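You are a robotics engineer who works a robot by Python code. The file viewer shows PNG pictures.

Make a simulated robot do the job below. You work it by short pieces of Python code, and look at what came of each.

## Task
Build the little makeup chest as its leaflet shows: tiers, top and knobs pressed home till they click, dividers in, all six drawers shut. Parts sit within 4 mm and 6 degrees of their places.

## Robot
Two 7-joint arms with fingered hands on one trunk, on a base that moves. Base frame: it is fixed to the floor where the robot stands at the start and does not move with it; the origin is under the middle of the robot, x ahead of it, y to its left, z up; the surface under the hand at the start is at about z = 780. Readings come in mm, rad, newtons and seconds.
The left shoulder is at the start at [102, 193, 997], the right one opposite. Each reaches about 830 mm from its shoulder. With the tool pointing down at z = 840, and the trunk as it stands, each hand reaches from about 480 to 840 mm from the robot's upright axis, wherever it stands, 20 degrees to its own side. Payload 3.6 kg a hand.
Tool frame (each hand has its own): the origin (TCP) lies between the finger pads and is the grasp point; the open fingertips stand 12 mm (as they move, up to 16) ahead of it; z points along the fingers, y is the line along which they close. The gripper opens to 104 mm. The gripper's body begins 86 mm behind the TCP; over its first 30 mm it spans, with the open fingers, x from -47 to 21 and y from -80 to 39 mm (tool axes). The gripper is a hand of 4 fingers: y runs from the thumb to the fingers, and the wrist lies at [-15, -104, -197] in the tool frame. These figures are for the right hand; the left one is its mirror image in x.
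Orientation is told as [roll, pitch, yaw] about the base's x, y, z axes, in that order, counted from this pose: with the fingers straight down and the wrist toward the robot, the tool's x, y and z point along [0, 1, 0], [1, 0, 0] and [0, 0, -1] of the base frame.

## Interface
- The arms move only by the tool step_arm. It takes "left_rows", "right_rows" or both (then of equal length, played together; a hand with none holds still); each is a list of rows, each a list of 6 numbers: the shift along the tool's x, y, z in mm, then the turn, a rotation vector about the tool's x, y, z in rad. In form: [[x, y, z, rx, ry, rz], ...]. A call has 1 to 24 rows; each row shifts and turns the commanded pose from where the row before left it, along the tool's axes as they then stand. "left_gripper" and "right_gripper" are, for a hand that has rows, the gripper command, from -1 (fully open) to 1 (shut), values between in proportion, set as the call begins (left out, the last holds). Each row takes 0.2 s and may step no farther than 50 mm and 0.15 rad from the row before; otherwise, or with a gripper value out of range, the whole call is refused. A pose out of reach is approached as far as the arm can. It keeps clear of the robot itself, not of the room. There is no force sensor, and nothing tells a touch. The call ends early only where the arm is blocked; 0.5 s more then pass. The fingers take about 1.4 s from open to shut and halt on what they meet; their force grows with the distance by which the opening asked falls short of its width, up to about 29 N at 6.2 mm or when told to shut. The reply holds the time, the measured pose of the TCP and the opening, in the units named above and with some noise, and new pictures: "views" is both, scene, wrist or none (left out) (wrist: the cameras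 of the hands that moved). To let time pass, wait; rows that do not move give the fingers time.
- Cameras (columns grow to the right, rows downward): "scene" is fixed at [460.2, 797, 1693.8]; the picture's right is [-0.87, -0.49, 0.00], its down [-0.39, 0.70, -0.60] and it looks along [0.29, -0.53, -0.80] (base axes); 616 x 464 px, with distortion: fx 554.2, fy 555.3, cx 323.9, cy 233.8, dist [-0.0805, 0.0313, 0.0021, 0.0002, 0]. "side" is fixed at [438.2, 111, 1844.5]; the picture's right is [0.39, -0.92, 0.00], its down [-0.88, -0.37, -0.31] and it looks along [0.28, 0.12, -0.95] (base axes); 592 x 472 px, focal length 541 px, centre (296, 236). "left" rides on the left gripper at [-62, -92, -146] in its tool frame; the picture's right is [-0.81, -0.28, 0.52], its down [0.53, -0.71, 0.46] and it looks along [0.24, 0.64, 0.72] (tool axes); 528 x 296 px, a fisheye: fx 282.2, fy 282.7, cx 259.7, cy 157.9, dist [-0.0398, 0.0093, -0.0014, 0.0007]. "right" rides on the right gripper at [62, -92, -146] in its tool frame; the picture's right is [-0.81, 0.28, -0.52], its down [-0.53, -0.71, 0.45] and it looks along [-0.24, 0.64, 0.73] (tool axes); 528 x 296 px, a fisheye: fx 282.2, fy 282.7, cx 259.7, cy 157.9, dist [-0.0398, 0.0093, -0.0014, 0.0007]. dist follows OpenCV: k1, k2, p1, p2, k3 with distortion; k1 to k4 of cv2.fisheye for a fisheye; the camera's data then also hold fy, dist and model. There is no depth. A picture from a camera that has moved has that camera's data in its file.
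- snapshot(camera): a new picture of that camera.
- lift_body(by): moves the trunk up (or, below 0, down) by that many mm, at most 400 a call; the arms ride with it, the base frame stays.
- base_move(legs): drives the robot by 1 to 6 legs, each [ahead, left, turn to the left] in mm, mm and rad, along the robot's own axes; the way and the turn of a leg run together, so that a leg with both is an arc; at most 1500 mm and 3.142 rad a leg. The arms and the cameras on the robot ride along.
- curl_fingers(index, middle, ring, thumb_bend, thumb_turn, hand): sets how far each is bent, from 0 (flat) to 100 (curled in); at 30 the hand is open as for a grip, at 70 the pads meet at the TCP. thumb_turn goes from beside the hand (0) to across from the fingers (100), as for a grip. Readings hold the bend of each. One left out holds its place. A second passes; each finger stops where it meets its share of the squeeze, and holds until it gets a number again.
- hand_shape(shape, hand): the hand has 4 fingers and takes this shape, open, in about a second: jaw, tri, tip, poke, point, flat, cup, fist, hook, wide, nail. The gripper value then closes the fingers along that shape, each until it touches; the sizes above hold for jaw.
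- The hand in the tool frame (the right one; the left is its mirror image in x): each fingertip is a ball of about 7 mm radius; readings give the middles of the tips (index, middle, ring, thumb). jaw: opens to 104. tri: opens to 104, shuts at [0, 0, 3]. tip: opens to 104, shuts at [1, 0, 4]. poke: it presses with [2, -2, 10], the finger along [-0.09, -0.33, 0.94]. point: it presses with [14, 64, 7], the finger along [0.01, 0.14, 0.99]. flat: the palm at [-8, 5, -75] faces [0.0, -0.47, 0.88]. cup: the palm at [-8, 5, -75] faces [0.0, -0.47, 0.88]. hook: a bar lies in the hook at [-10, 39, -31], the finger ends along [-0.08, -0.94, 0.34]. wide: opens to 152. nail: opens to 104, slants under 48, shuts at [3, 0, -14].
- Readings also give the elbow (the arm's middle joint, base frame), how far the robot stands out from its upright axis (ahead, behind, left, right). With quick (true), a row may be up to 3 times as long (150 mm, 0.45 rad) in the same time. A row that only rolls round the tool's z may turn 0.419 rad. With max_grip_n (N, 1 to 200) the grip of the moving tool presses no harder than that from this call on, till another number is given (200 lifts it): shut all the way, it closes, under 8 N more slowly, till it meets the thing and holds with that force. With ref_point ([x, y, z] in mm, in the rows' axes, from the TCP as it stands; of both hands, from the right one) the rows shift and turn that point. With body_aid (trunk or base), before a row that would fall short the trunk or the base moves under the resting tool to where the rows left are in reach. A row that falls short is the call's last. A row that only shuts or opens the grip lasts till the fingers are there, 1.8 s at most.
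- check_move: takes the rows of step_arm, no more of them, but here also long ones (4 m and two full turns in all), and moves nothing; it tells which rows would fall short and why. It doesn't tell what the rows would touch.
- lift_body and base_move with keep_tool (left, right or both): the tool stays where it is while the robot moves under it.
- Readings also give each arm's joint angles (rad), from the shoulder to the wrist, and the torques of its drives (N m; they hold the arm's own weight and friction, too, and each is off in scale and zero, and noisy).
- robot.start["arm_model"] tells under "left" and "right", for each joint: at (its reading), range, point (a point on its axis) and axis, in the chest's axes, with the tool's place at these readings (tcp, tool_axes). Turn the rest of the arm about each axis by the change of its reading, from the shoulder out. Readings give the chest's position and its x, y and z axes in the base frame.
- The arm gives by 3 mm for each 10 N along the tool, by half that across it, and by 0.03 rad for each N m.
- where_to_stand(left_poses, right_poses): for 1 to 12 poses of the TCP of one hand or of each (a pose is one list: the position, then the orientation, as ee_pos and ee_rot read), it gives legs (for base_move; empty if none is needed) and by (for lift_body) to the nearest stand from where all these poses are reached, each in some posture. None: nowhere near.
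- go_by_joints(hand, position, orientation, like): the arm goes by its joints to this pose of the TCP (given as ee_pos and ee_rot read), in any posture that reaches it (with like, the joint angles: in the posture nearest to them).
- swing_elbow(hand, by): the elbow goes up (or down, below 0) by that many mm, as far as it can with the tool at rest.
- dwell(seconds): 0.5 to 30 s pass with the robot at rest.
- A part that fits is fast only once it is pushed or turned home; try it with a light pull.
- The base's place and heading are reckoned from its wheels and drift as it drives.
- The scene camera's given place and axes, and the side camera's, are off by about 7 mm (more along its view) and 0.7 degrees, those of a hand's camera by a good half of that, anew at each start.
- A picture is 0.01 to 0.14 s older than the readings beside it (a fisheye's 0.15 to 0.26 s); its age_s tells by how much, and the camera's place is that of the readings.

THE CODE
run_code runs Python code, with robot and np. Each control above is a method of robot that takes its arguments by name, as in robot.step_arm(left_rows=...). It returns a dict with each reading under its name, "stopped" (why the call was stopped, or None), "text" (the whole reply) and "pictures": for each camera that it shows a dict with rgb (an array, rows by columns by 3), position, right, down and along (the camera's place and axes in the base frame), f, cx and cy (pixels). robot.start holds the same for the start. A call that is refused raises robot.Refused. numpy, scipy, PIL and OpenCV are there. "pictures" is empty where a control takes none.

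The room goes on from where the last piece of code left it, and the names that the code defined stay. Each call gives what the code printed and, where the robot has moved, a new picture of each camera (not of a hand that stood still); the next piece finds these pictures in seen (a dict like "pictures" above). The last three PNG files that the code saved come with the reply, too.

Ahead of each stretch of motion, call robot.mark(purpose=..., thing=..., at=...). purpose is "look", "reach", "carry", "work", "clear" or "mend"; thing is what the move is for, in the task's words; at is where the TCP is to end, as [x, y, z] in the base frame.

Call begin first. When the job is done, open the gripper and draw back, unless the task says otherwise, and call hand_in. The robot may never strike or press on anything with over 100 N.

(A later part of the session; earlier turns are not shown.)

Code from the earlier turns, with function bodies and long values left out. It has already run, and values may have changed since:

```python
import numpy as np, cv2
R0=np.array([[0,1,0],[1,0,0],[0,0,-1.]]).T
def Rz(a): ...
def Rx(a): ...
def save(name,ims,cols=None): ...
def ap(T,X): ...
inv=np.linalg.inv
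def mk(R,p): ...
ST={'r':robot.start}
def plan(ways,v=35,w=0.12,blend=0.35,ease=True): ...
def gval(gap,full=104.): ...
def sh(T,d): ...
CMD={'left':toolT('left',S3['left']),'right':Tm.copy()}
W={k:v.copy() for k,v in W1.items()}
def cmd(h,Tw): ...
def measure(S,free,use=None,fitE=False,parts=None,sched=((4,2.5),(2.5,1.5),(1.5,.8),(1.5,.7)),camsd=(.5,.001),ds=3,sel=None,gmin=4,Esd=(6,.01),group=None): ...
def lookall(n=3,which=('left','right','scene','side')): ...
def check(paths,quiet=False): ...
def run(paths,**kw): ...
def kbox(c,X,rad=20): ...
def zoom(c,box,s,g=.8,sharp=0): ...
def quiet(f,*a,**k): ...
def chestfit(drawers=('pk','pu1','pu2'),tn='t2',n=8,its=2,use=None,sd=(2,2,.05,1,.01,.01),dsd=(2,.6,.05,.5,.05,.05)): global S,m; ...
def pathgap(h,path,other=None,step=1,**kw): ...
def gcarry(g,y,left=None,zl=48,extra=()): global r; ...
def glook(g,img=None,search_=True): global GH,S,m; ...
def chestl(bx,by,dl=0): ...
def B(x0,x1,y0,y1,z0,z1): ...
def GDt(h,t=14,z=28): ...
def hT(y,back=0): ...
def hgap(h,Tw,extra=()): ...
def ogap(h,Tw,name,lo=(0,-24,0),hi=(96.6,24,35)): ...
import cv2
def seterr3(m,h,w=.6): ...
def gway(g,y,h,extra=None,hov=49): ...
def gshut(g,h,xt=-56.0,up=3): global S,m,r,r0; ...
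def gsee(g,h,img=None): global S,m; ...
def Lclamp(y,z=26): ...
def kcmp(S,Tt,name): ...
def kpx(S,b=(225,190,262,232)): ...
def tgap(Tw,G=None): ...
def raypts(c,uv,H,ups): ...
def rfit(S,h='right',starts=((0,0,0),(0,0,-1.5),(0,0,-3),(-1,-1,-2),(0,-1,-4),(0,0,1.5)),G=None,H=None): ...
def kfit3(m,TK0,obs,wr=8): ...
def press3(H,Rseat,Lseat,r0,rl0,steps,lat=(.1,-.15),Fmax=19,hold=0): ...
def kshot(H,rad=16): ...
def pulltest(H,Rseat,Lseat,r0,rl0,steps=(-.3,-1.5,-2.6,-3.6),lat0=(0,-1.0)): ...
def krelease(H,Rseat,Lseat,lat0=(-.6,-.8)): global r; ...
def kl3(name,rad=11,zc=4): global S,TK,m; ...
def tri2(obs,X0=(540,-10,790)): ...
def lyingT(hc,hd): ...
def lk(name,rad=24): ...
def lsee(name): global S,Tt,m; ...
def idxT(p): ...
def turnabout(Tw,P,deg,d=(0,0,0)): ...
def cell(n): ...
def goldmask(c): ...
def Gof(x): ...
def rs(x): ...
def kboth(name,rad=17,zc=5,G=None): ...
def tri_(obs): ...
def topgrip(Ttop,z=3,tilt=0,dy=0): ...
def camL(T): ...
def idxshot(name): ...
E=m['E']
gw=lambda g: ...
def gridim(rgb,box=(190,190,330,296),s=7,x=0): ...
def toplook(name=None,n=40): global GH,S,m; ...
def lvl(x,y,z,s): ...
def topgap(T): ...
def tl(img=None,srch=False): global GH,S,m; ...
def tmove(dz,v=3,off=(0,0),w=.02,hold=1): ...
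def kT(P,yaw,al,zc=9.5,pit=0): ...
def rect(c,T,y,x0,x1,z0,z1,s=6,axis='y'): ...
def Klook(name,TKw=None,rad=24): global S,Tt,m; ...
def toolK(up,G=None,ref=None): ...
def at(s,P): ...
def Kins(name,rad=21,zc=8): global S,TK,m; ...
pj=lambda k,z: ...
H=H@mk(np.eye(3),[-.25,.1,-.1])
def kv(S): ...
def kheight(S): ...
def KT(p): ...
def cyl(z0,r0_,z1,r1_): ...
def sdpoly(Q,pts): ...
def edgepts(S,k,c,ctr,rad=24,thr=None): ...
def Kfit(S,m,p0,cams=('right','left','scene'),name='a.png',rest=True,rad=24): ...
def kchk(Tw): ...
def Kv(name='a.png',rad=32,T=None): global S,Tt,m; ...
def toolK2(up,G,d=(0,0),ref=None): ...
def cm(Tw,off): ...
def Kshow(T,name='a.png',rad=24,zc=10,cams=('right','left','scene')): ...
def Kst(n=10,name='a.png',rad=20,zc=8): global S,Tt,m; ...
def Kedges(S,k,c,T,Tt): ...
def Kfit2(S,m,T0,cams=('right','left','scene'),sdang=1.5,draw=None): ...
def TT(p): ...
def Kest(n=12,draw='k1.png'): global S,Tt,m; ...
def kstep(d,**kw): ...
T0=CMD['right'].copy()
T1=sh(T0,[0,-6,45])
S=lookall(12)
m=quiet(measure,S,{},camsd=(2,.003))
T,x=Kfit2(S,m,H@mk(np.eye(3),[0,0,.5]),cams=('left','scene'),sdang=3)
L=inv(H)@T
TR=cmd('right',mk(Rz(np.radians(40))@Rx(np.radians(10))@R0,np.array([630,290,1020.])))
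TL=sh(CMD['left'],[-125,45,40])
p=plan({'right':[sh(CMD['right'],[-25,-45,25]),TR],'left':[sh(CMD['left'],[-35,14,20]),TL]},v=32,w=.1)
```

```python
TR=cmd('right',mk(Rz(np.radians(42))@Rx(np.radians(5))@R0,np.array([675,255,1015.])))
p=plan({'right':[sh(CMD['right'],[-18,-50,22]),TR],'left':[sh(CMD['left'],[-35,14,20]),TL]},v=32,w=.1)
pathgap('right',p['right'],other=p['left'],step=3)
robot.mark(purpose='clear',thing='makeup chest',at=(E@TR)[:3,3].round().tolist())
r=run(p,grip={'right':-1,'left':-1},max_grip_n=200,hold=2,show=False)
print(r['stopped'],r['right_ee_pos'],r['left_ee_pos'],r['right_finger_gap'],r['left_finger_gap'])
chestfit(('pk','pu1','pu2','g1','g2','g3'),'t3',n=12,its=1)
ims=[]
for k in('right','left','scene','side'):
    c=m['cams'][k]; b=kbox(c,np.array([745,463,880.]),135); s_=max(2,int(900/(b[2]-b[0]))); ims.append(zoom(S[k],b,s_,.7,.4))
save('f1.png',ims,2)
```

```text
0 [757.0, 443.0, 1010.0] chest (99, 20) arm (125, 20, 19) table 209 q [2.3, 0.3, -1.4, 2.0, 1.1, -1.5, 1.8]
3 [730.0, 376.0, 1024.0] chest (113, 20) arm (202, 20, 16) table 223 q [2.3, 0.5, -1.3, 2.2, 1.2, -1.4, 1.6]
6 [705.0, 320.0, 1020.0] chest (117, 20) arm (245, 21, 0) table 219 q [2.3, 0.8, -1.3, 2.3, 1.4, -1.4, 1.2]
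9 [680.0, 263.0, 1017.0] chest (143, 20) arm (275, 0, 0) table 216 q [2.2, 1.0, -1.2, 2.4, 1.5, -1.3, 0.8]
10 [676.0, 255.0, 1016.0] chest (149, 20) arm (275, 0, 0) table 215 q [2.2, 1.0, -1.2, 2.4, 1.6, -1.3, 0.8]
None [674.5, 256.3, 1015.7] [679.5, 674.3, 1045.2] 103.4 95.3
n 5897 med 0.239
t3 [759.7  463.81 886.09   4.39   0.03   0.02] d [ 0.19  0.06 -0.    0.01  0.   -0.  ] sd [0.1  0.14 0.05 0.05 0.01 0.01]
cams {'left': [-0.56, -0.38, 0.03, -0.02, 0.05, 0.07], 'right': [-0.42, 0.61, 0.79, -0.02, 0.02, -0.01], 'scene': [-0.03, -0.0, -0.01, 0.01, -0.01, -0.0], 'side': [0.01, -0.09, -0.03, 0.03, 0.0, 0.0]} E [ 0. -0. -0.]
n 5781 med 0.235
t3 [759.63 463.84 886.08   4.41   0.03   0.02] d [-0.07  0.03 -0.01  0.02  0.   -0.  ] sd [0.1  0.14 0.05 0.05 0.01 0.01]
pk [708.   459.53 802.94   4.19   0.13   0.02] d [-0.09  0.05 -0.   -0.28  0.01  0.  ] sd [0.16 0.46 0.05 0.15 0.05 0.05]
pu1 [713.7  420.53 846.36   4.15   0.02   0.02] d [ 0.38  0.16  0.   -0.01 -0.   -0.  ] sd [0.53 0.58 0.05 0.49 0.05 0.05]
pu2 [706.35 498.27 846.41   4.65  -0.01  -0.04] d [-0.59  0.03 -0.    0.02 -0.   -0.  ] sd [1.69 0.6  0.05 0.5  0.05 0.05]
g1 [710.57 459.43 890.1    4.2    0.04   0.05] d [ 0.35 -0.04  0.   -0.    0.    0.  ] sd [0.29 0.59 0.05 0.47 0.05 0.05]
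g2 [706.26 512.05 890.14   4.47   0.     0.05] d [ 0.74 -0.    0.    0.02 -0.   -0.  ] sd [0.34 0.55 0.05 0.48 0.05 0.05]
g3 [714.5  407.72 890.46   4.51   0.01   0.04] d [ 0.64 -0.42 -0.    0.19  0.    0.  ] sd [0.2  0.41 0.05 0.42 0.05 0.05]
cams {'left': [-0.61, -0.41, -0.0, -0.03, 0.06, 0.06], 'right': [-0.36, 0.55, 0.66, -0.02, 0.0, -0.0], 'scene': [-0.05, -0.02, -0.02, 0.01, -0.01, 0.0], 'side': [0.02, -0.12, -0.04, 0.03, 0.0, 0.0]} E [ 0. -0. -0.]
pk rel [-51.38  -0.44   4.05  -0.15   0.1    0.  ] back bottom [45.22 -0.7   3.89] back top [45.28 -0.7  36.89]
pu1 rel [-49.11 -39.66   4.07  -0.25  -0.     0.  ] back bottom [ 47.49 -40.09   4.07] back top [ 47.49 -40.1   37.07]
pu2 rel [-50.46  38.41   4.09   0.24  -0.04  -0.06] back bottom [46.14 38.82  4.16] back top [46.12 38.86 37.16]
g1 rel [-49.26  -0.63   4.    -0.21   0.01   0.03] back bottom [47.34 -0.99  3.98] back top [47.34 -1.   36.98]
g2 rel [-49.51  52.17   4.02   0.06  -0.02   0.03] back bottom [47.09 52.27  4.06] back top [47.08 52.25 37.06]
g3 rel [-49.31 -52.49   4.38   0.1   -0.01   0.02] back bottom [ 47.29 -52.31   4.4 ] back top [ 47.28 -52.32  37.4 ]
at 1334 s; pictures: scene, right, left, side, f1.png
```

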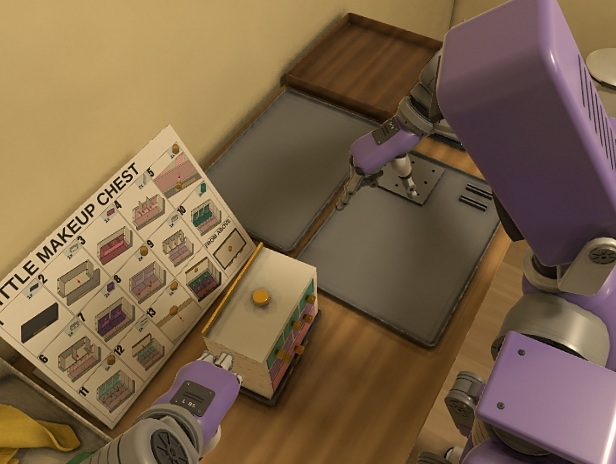

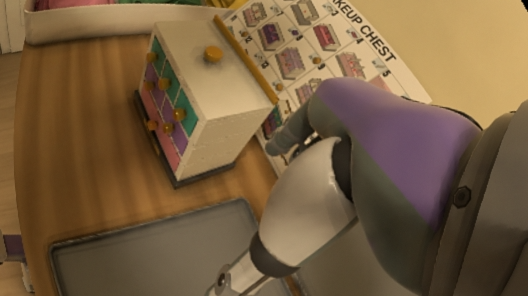

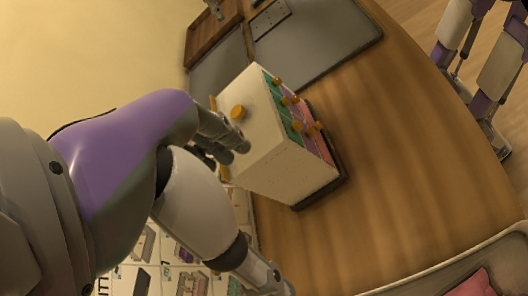

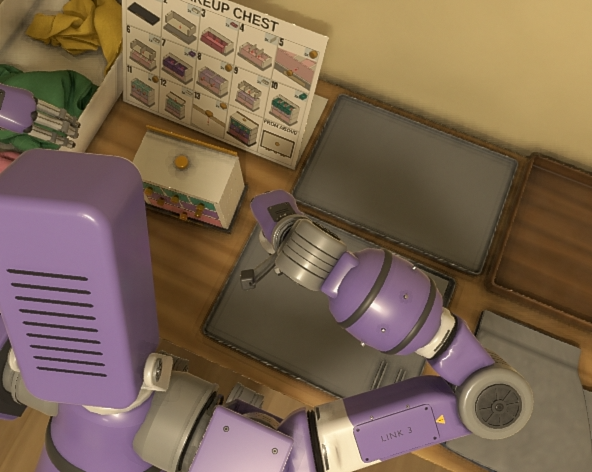

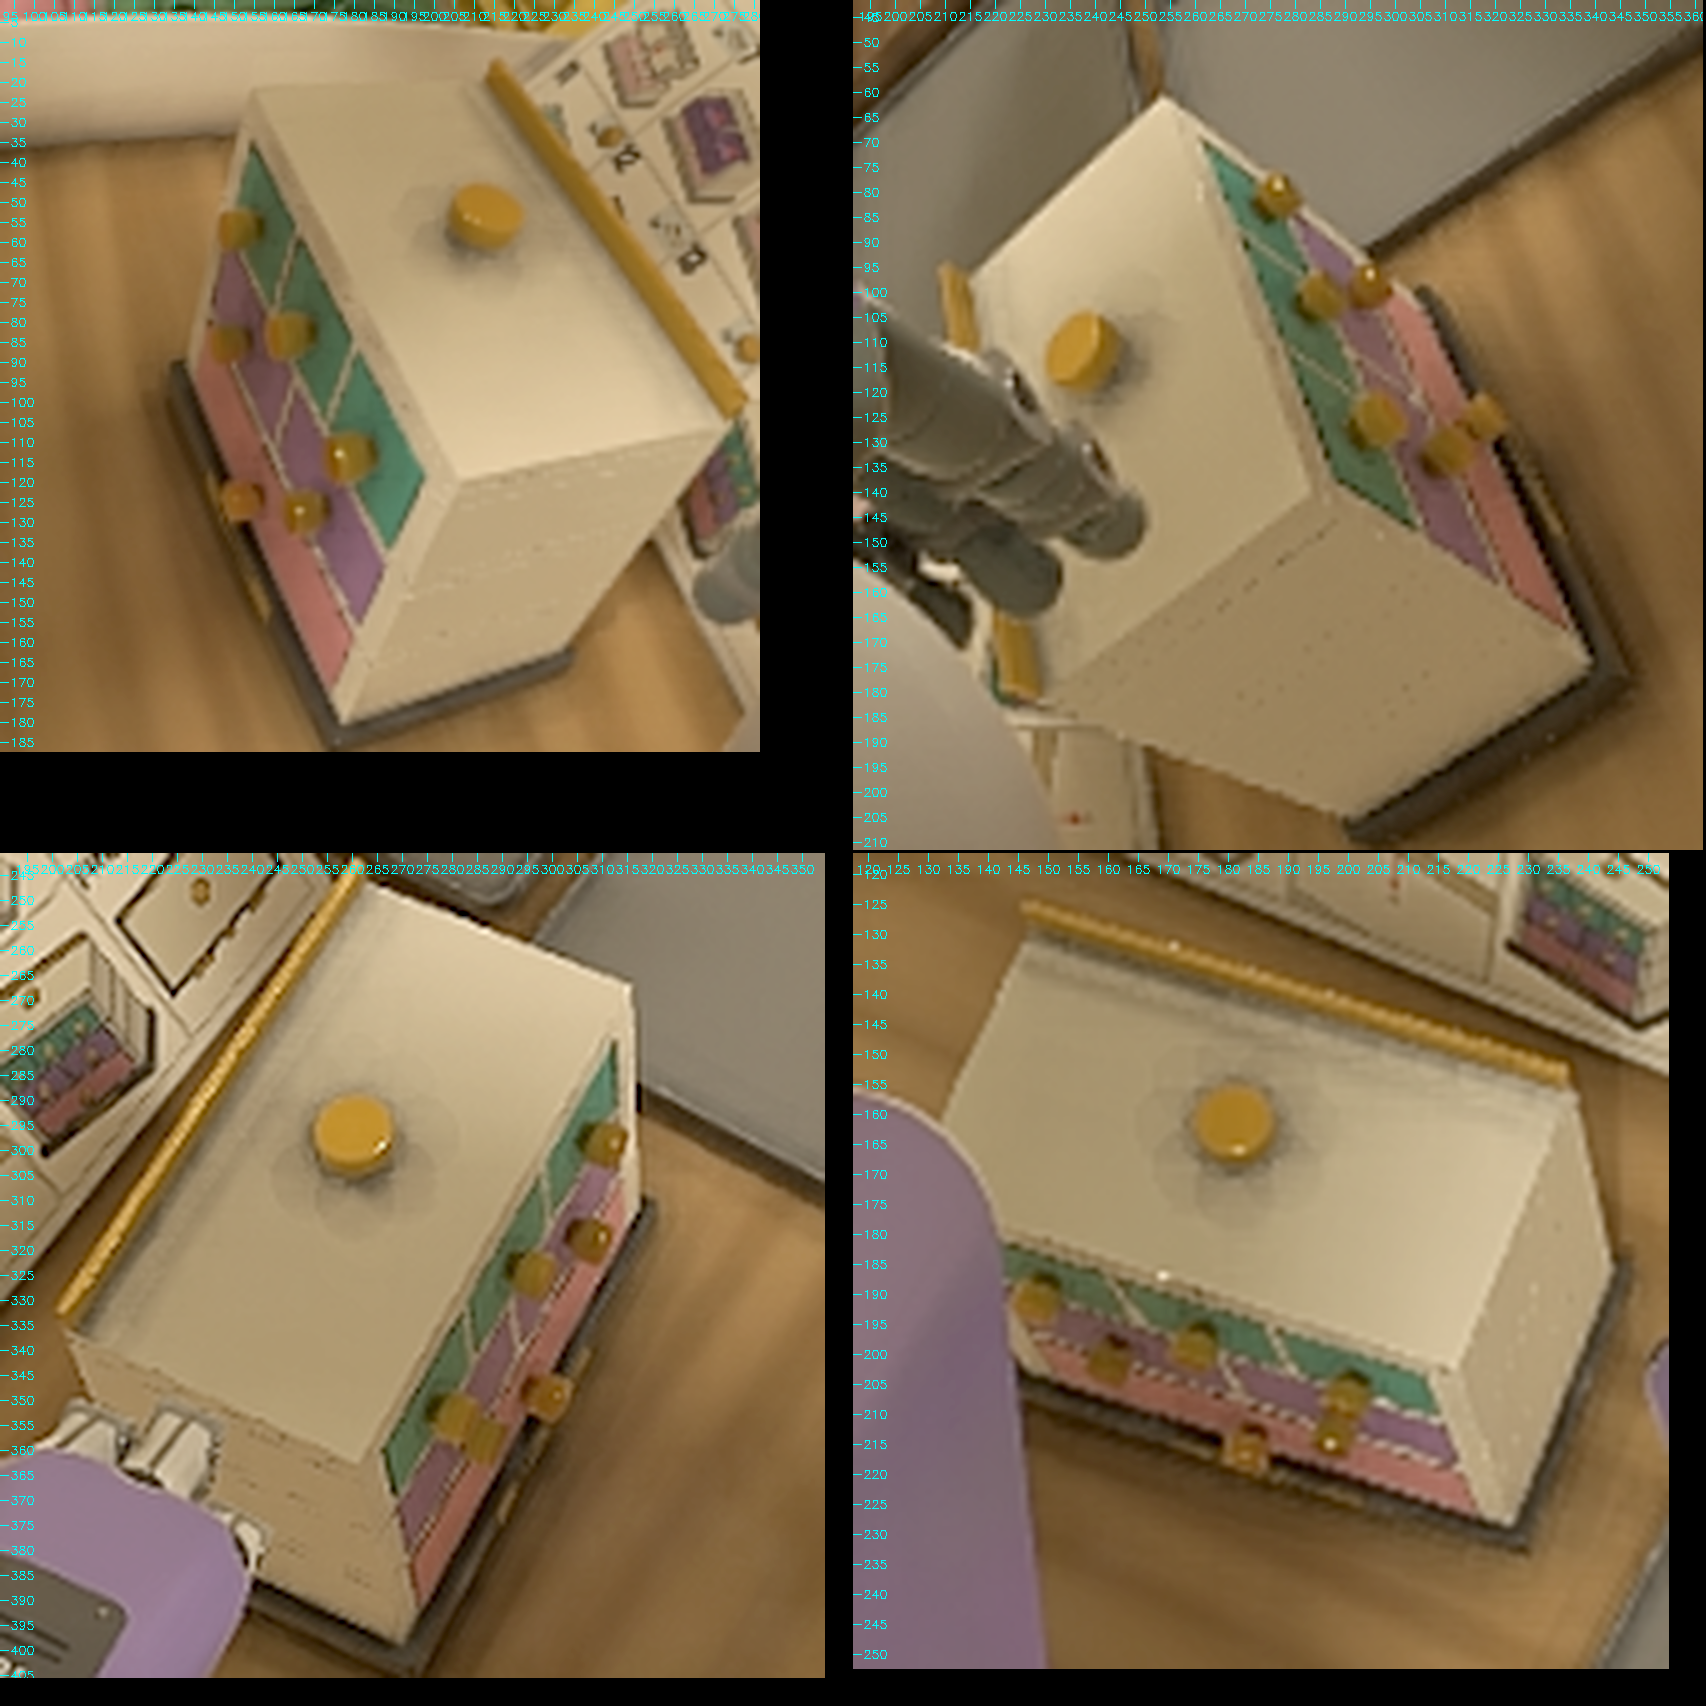

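```python
S0=S
chestfit(('pk','pu1','pu2','g1','g2','g3'),'t3',n=6,its=1)
r=ST['r']; print(r['t'],r['left_finger_gap'],r['right_finger_gap'],r['left_fingertips'],r['left_bend'])
q=robot.snapshot(camera='scene'); print(q['text'][:900])
c=m['cams']['right']; save('f2.png',[zoom(S['right'],(125,25,215,190),6,.7,.4),zoom(S['left'],(255,60,350,210),7,.7,.4)],2)
```

```text
n 5877 med 0.236
t3 [759.63 463.85 886.07   4.41   0.03   0.02] d [-0.    0.01 -0.01 -0.    0.   -0.  ] sd [0.1  0.14 0.05 0.05 0.01 0.01]
cams {'left': [-0.61, -0.43, 0.02, -0.03, 0.06, 0.06], 'right': [-0.32, 0.55, 0.7, -0.02, -0.0, -0.0], 'scene': [-0.05, -0.03, -0.01, 0.01, -0.01, 0.0], 'side': [0.02, -0.12, -0.04, 0.03, 0.0, 0.0]} E [ 0. -0. -0.]
n 5719 med 0.23
t3 [759.65 463.84 886.07   4.42   0.03   0.02] d [ 0.02 -0.   -0.01  0.01  0.   -0.  ] sd [0.1  0.14 0.05 0.05 0.01 0.01]
pk [708.   459.59 802.93   4.15   0.13   0.02] d [ 0.    0.05 -0.   -0.03  0.01  0.  ] sd [0.16 0.46 0.05 0.15 0.05 0.05]
pu1 [713.74 420.71 846.35   4.12   0.02   0.02] d [ 0.05  0.16  0.   -0.03 -0.   -0.  ] sd [0.48 0.58 0.05 0.49 0.05 0.05]
pu2 [705.76 498.31 846.41   4.67  -0.01  -0.04] d [-0.59  0.03 -0.    0.02 -0.   -0.  ] sd [1.54 0.6  0.05 0.5  0.05 0.05]
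g1 [710.62 459.39 890.1    4.18   0.04   0.05] d [ 0.05 -0.05  0.   -0.01  0.    0.  ] sd [0.29 0.59 0.05 0.47 0.05 0.05]
g2 [706.33 511.91 890.14   4.54   0.     0.05] d [ 0.07 -0.14  0.    0.07 -0.    0.  ] sd [0.33 0.54 0.05 0.48 0.05 0.05]
g3 [714.42 407.73 890.46   4.84   0.02   0.04] d [-0.08  0.01  0.    0.33  0.    0.  ] sd [0.19 0.37 0.05 0.4  0.05 0.05]
cams {'left': [-0.62, -0.41, 0.02, -0.02, 0.06, 0.06], 'right': [-0.3, 0.55, 0.71, -0.02, -0.01, -0.0], 'scene': [-0.05, -0.02, -0.02, 0.01, -0.01, 0.0], 'side': [0.02, -0.12, -0.04, 0.03, 0.0, 0.0]} E [ 0. -0. -0.]
pk rel [-51.39  -0.37   4.06  -0.19   0.11   0.  ] back bottom [45.21 -0.7   3.88] back top [45.27 -0.7  36.88]
pu1 rel [-49.07 -39.49   4.08  -0.3   -0.     0.  ] back bottom [ 47.53 -39.99   4.08] back top [ 47.52 -39.99  37.08]
pu2 rel [-51.06  38.5    4.1    0.25  -0.04  -0.06] back bottom [45.54 38.93  4.17] back top [45.52 38.97 37.17]
g1 rel [-49.23  -0.66   4.01  -0.23   0.01   0.03] back bottom [47.37 -1.06  3.98] back top [47.38 -1.07 36.98]
g2 rel [-49.46  52.03   4.03   0.12  -0.02   0.03] back bottom [47.14 52.24  4.07] back top [47.13 52.23 37.07]
g3 rel [-49.42 -52.46   4.39   0.42  -0.01   0.02] back bottom [ 47.18 -51.76   4.4 ] back top [ 47.17 -51.77  37.4 ]
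1310.6 95.3 103.4 [[-5.6, 57.7, 2.7], [11.0, 59.1, 4.7], [27.7, 58.8, -0.1], [0.1, -59.7, 2.4]] [31.0, 30.0, 30.0, 34.0, 97.0]
taken
at 1349 s; pictures: f2.png
```

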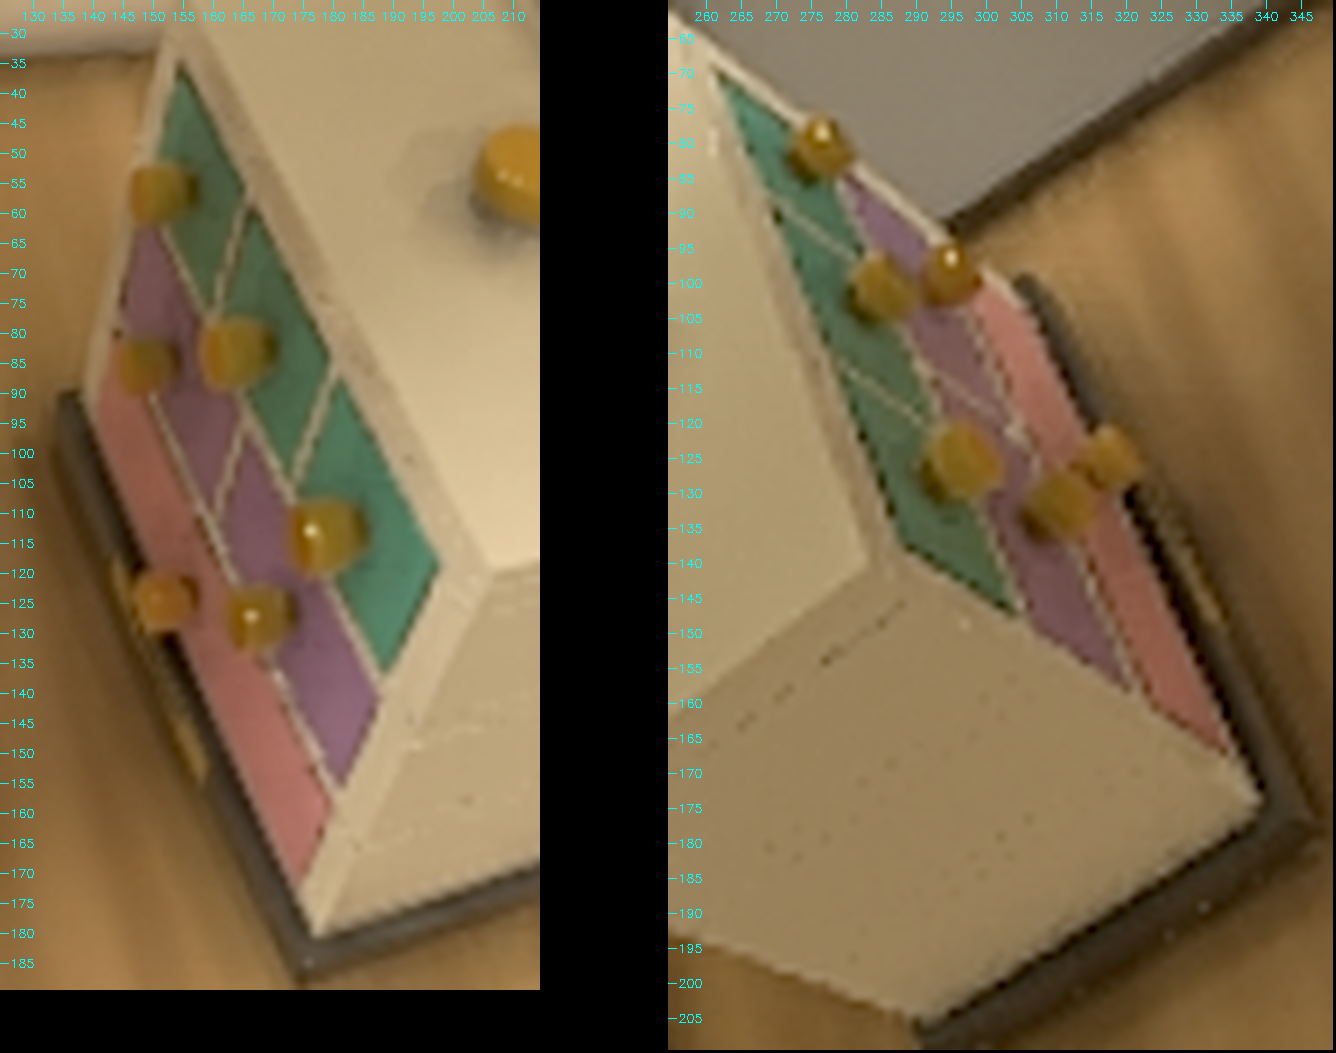

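```python
ims=[]
for k in ('scene','side','left','right'):
    a=S0[k]['frgb'].astype(np.float32); b=S[k]['frgb'].astype(np.float32); b*=a.mean()/b.mean()
    d=cv2.GaussianBlur(np.abs(a-b).max(2),(0,0),.8); print(k,d.mean().round(2),d.max().round(1),np.unravel_index(d.argmax(),d.shape))
    ims.append(np.dstack([np.clip(d*14,0,255).astype(np.uint8)]*3).copy())
save('f3.png',ims,2)
r=robot.dwell(seconds=.5); print({k:v for k,v in r.items() if k in('t','left_finger_gap','left_bend','left_fingertips','right_finger_gap','right_bend','left_ee_pos','right_ee_pos')})
```

```text
scene 0.47 4.0 (np.int64(449), np.int64(151))
side 0.47 3.0 (np.int64(280), np.int64(293))
left 0.53 4.4 (np.int64(96), np.int64(216))
right 0.49 4.6 (np.int64(145), np.int64(195))
{'t': 1351.4, 'left_ee_pos': [679.5, 674.2, 1045.2], 'left_finger_gap': 95.3, 'left_bend': [31.0, 30.0, 30.0, 34.0, 97.0], 'left_fingertips': [[-5.6, 57.7, 2.7], [11.0, 59.1, 4.7], [27.7, 58.8, -0.1], [0.1, -59.7, 2.4]], 'right_ee_pos': [674.5, 256.4, 1015.7], 'right_finger_gap': 103.4, 'right_bend': [30.0, 93.0, 95.0, 33.0, 97.0]}
at 1352 s; pictures: scene, side, f3.png
```

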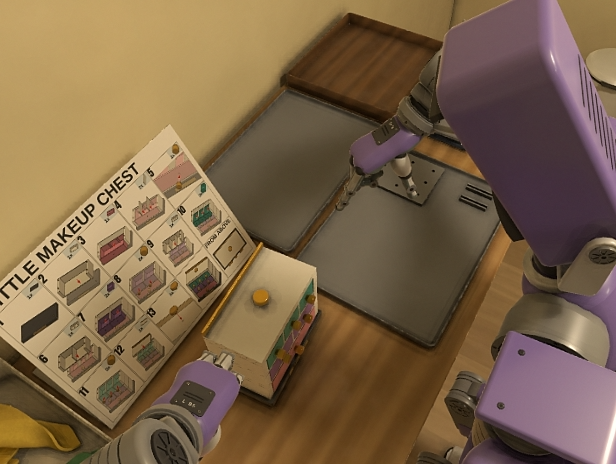

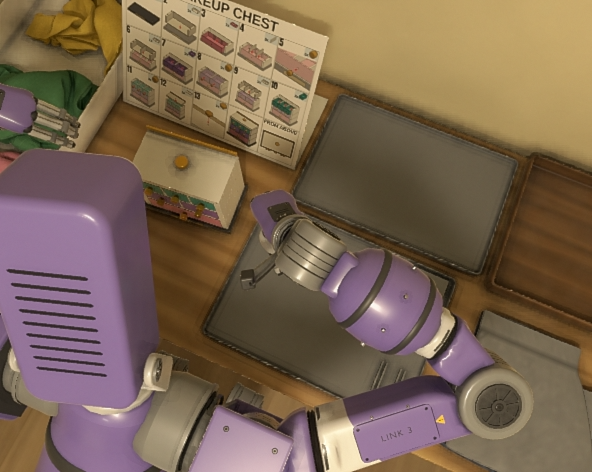

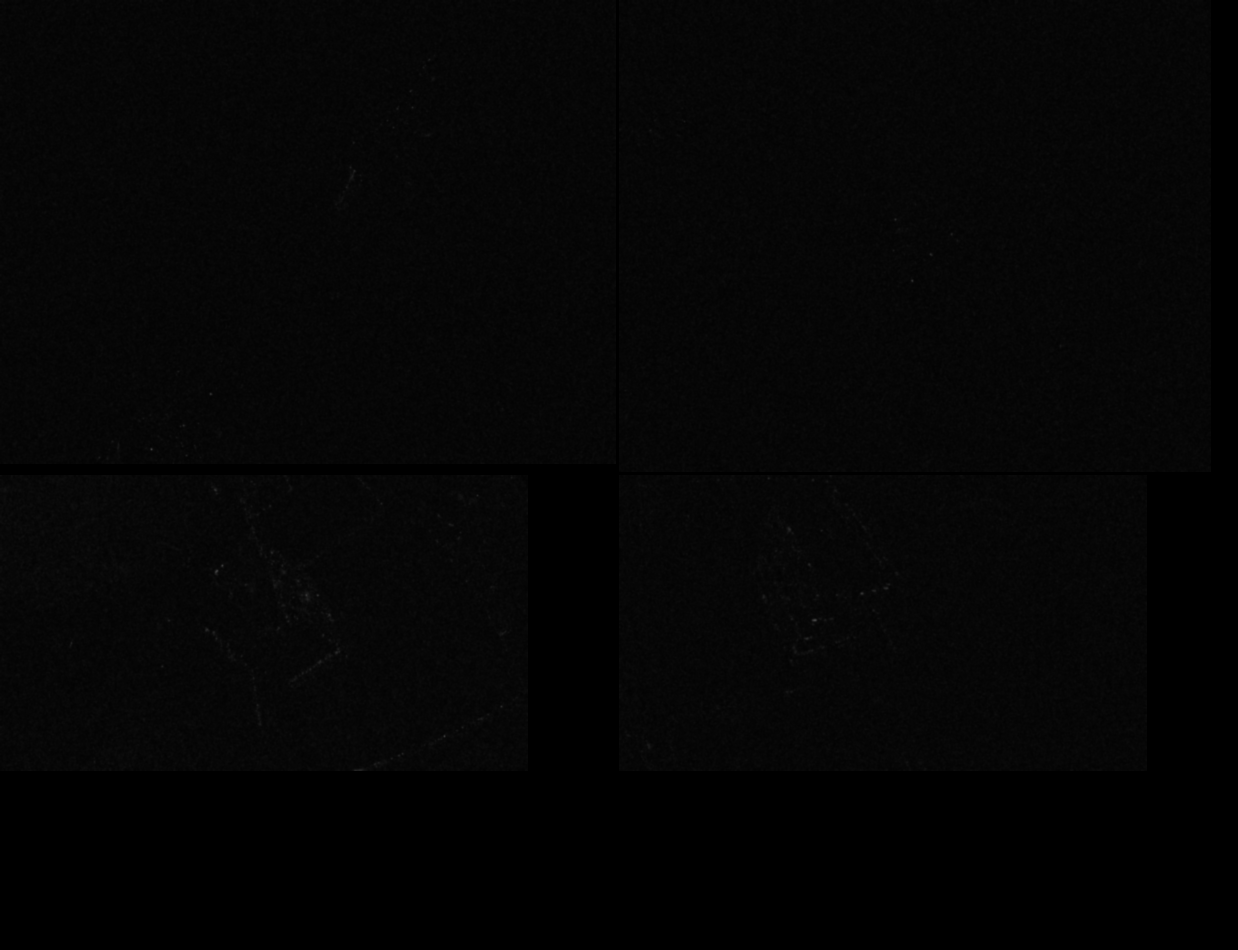

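Request:
hand_in()

```text
Handed in.
```

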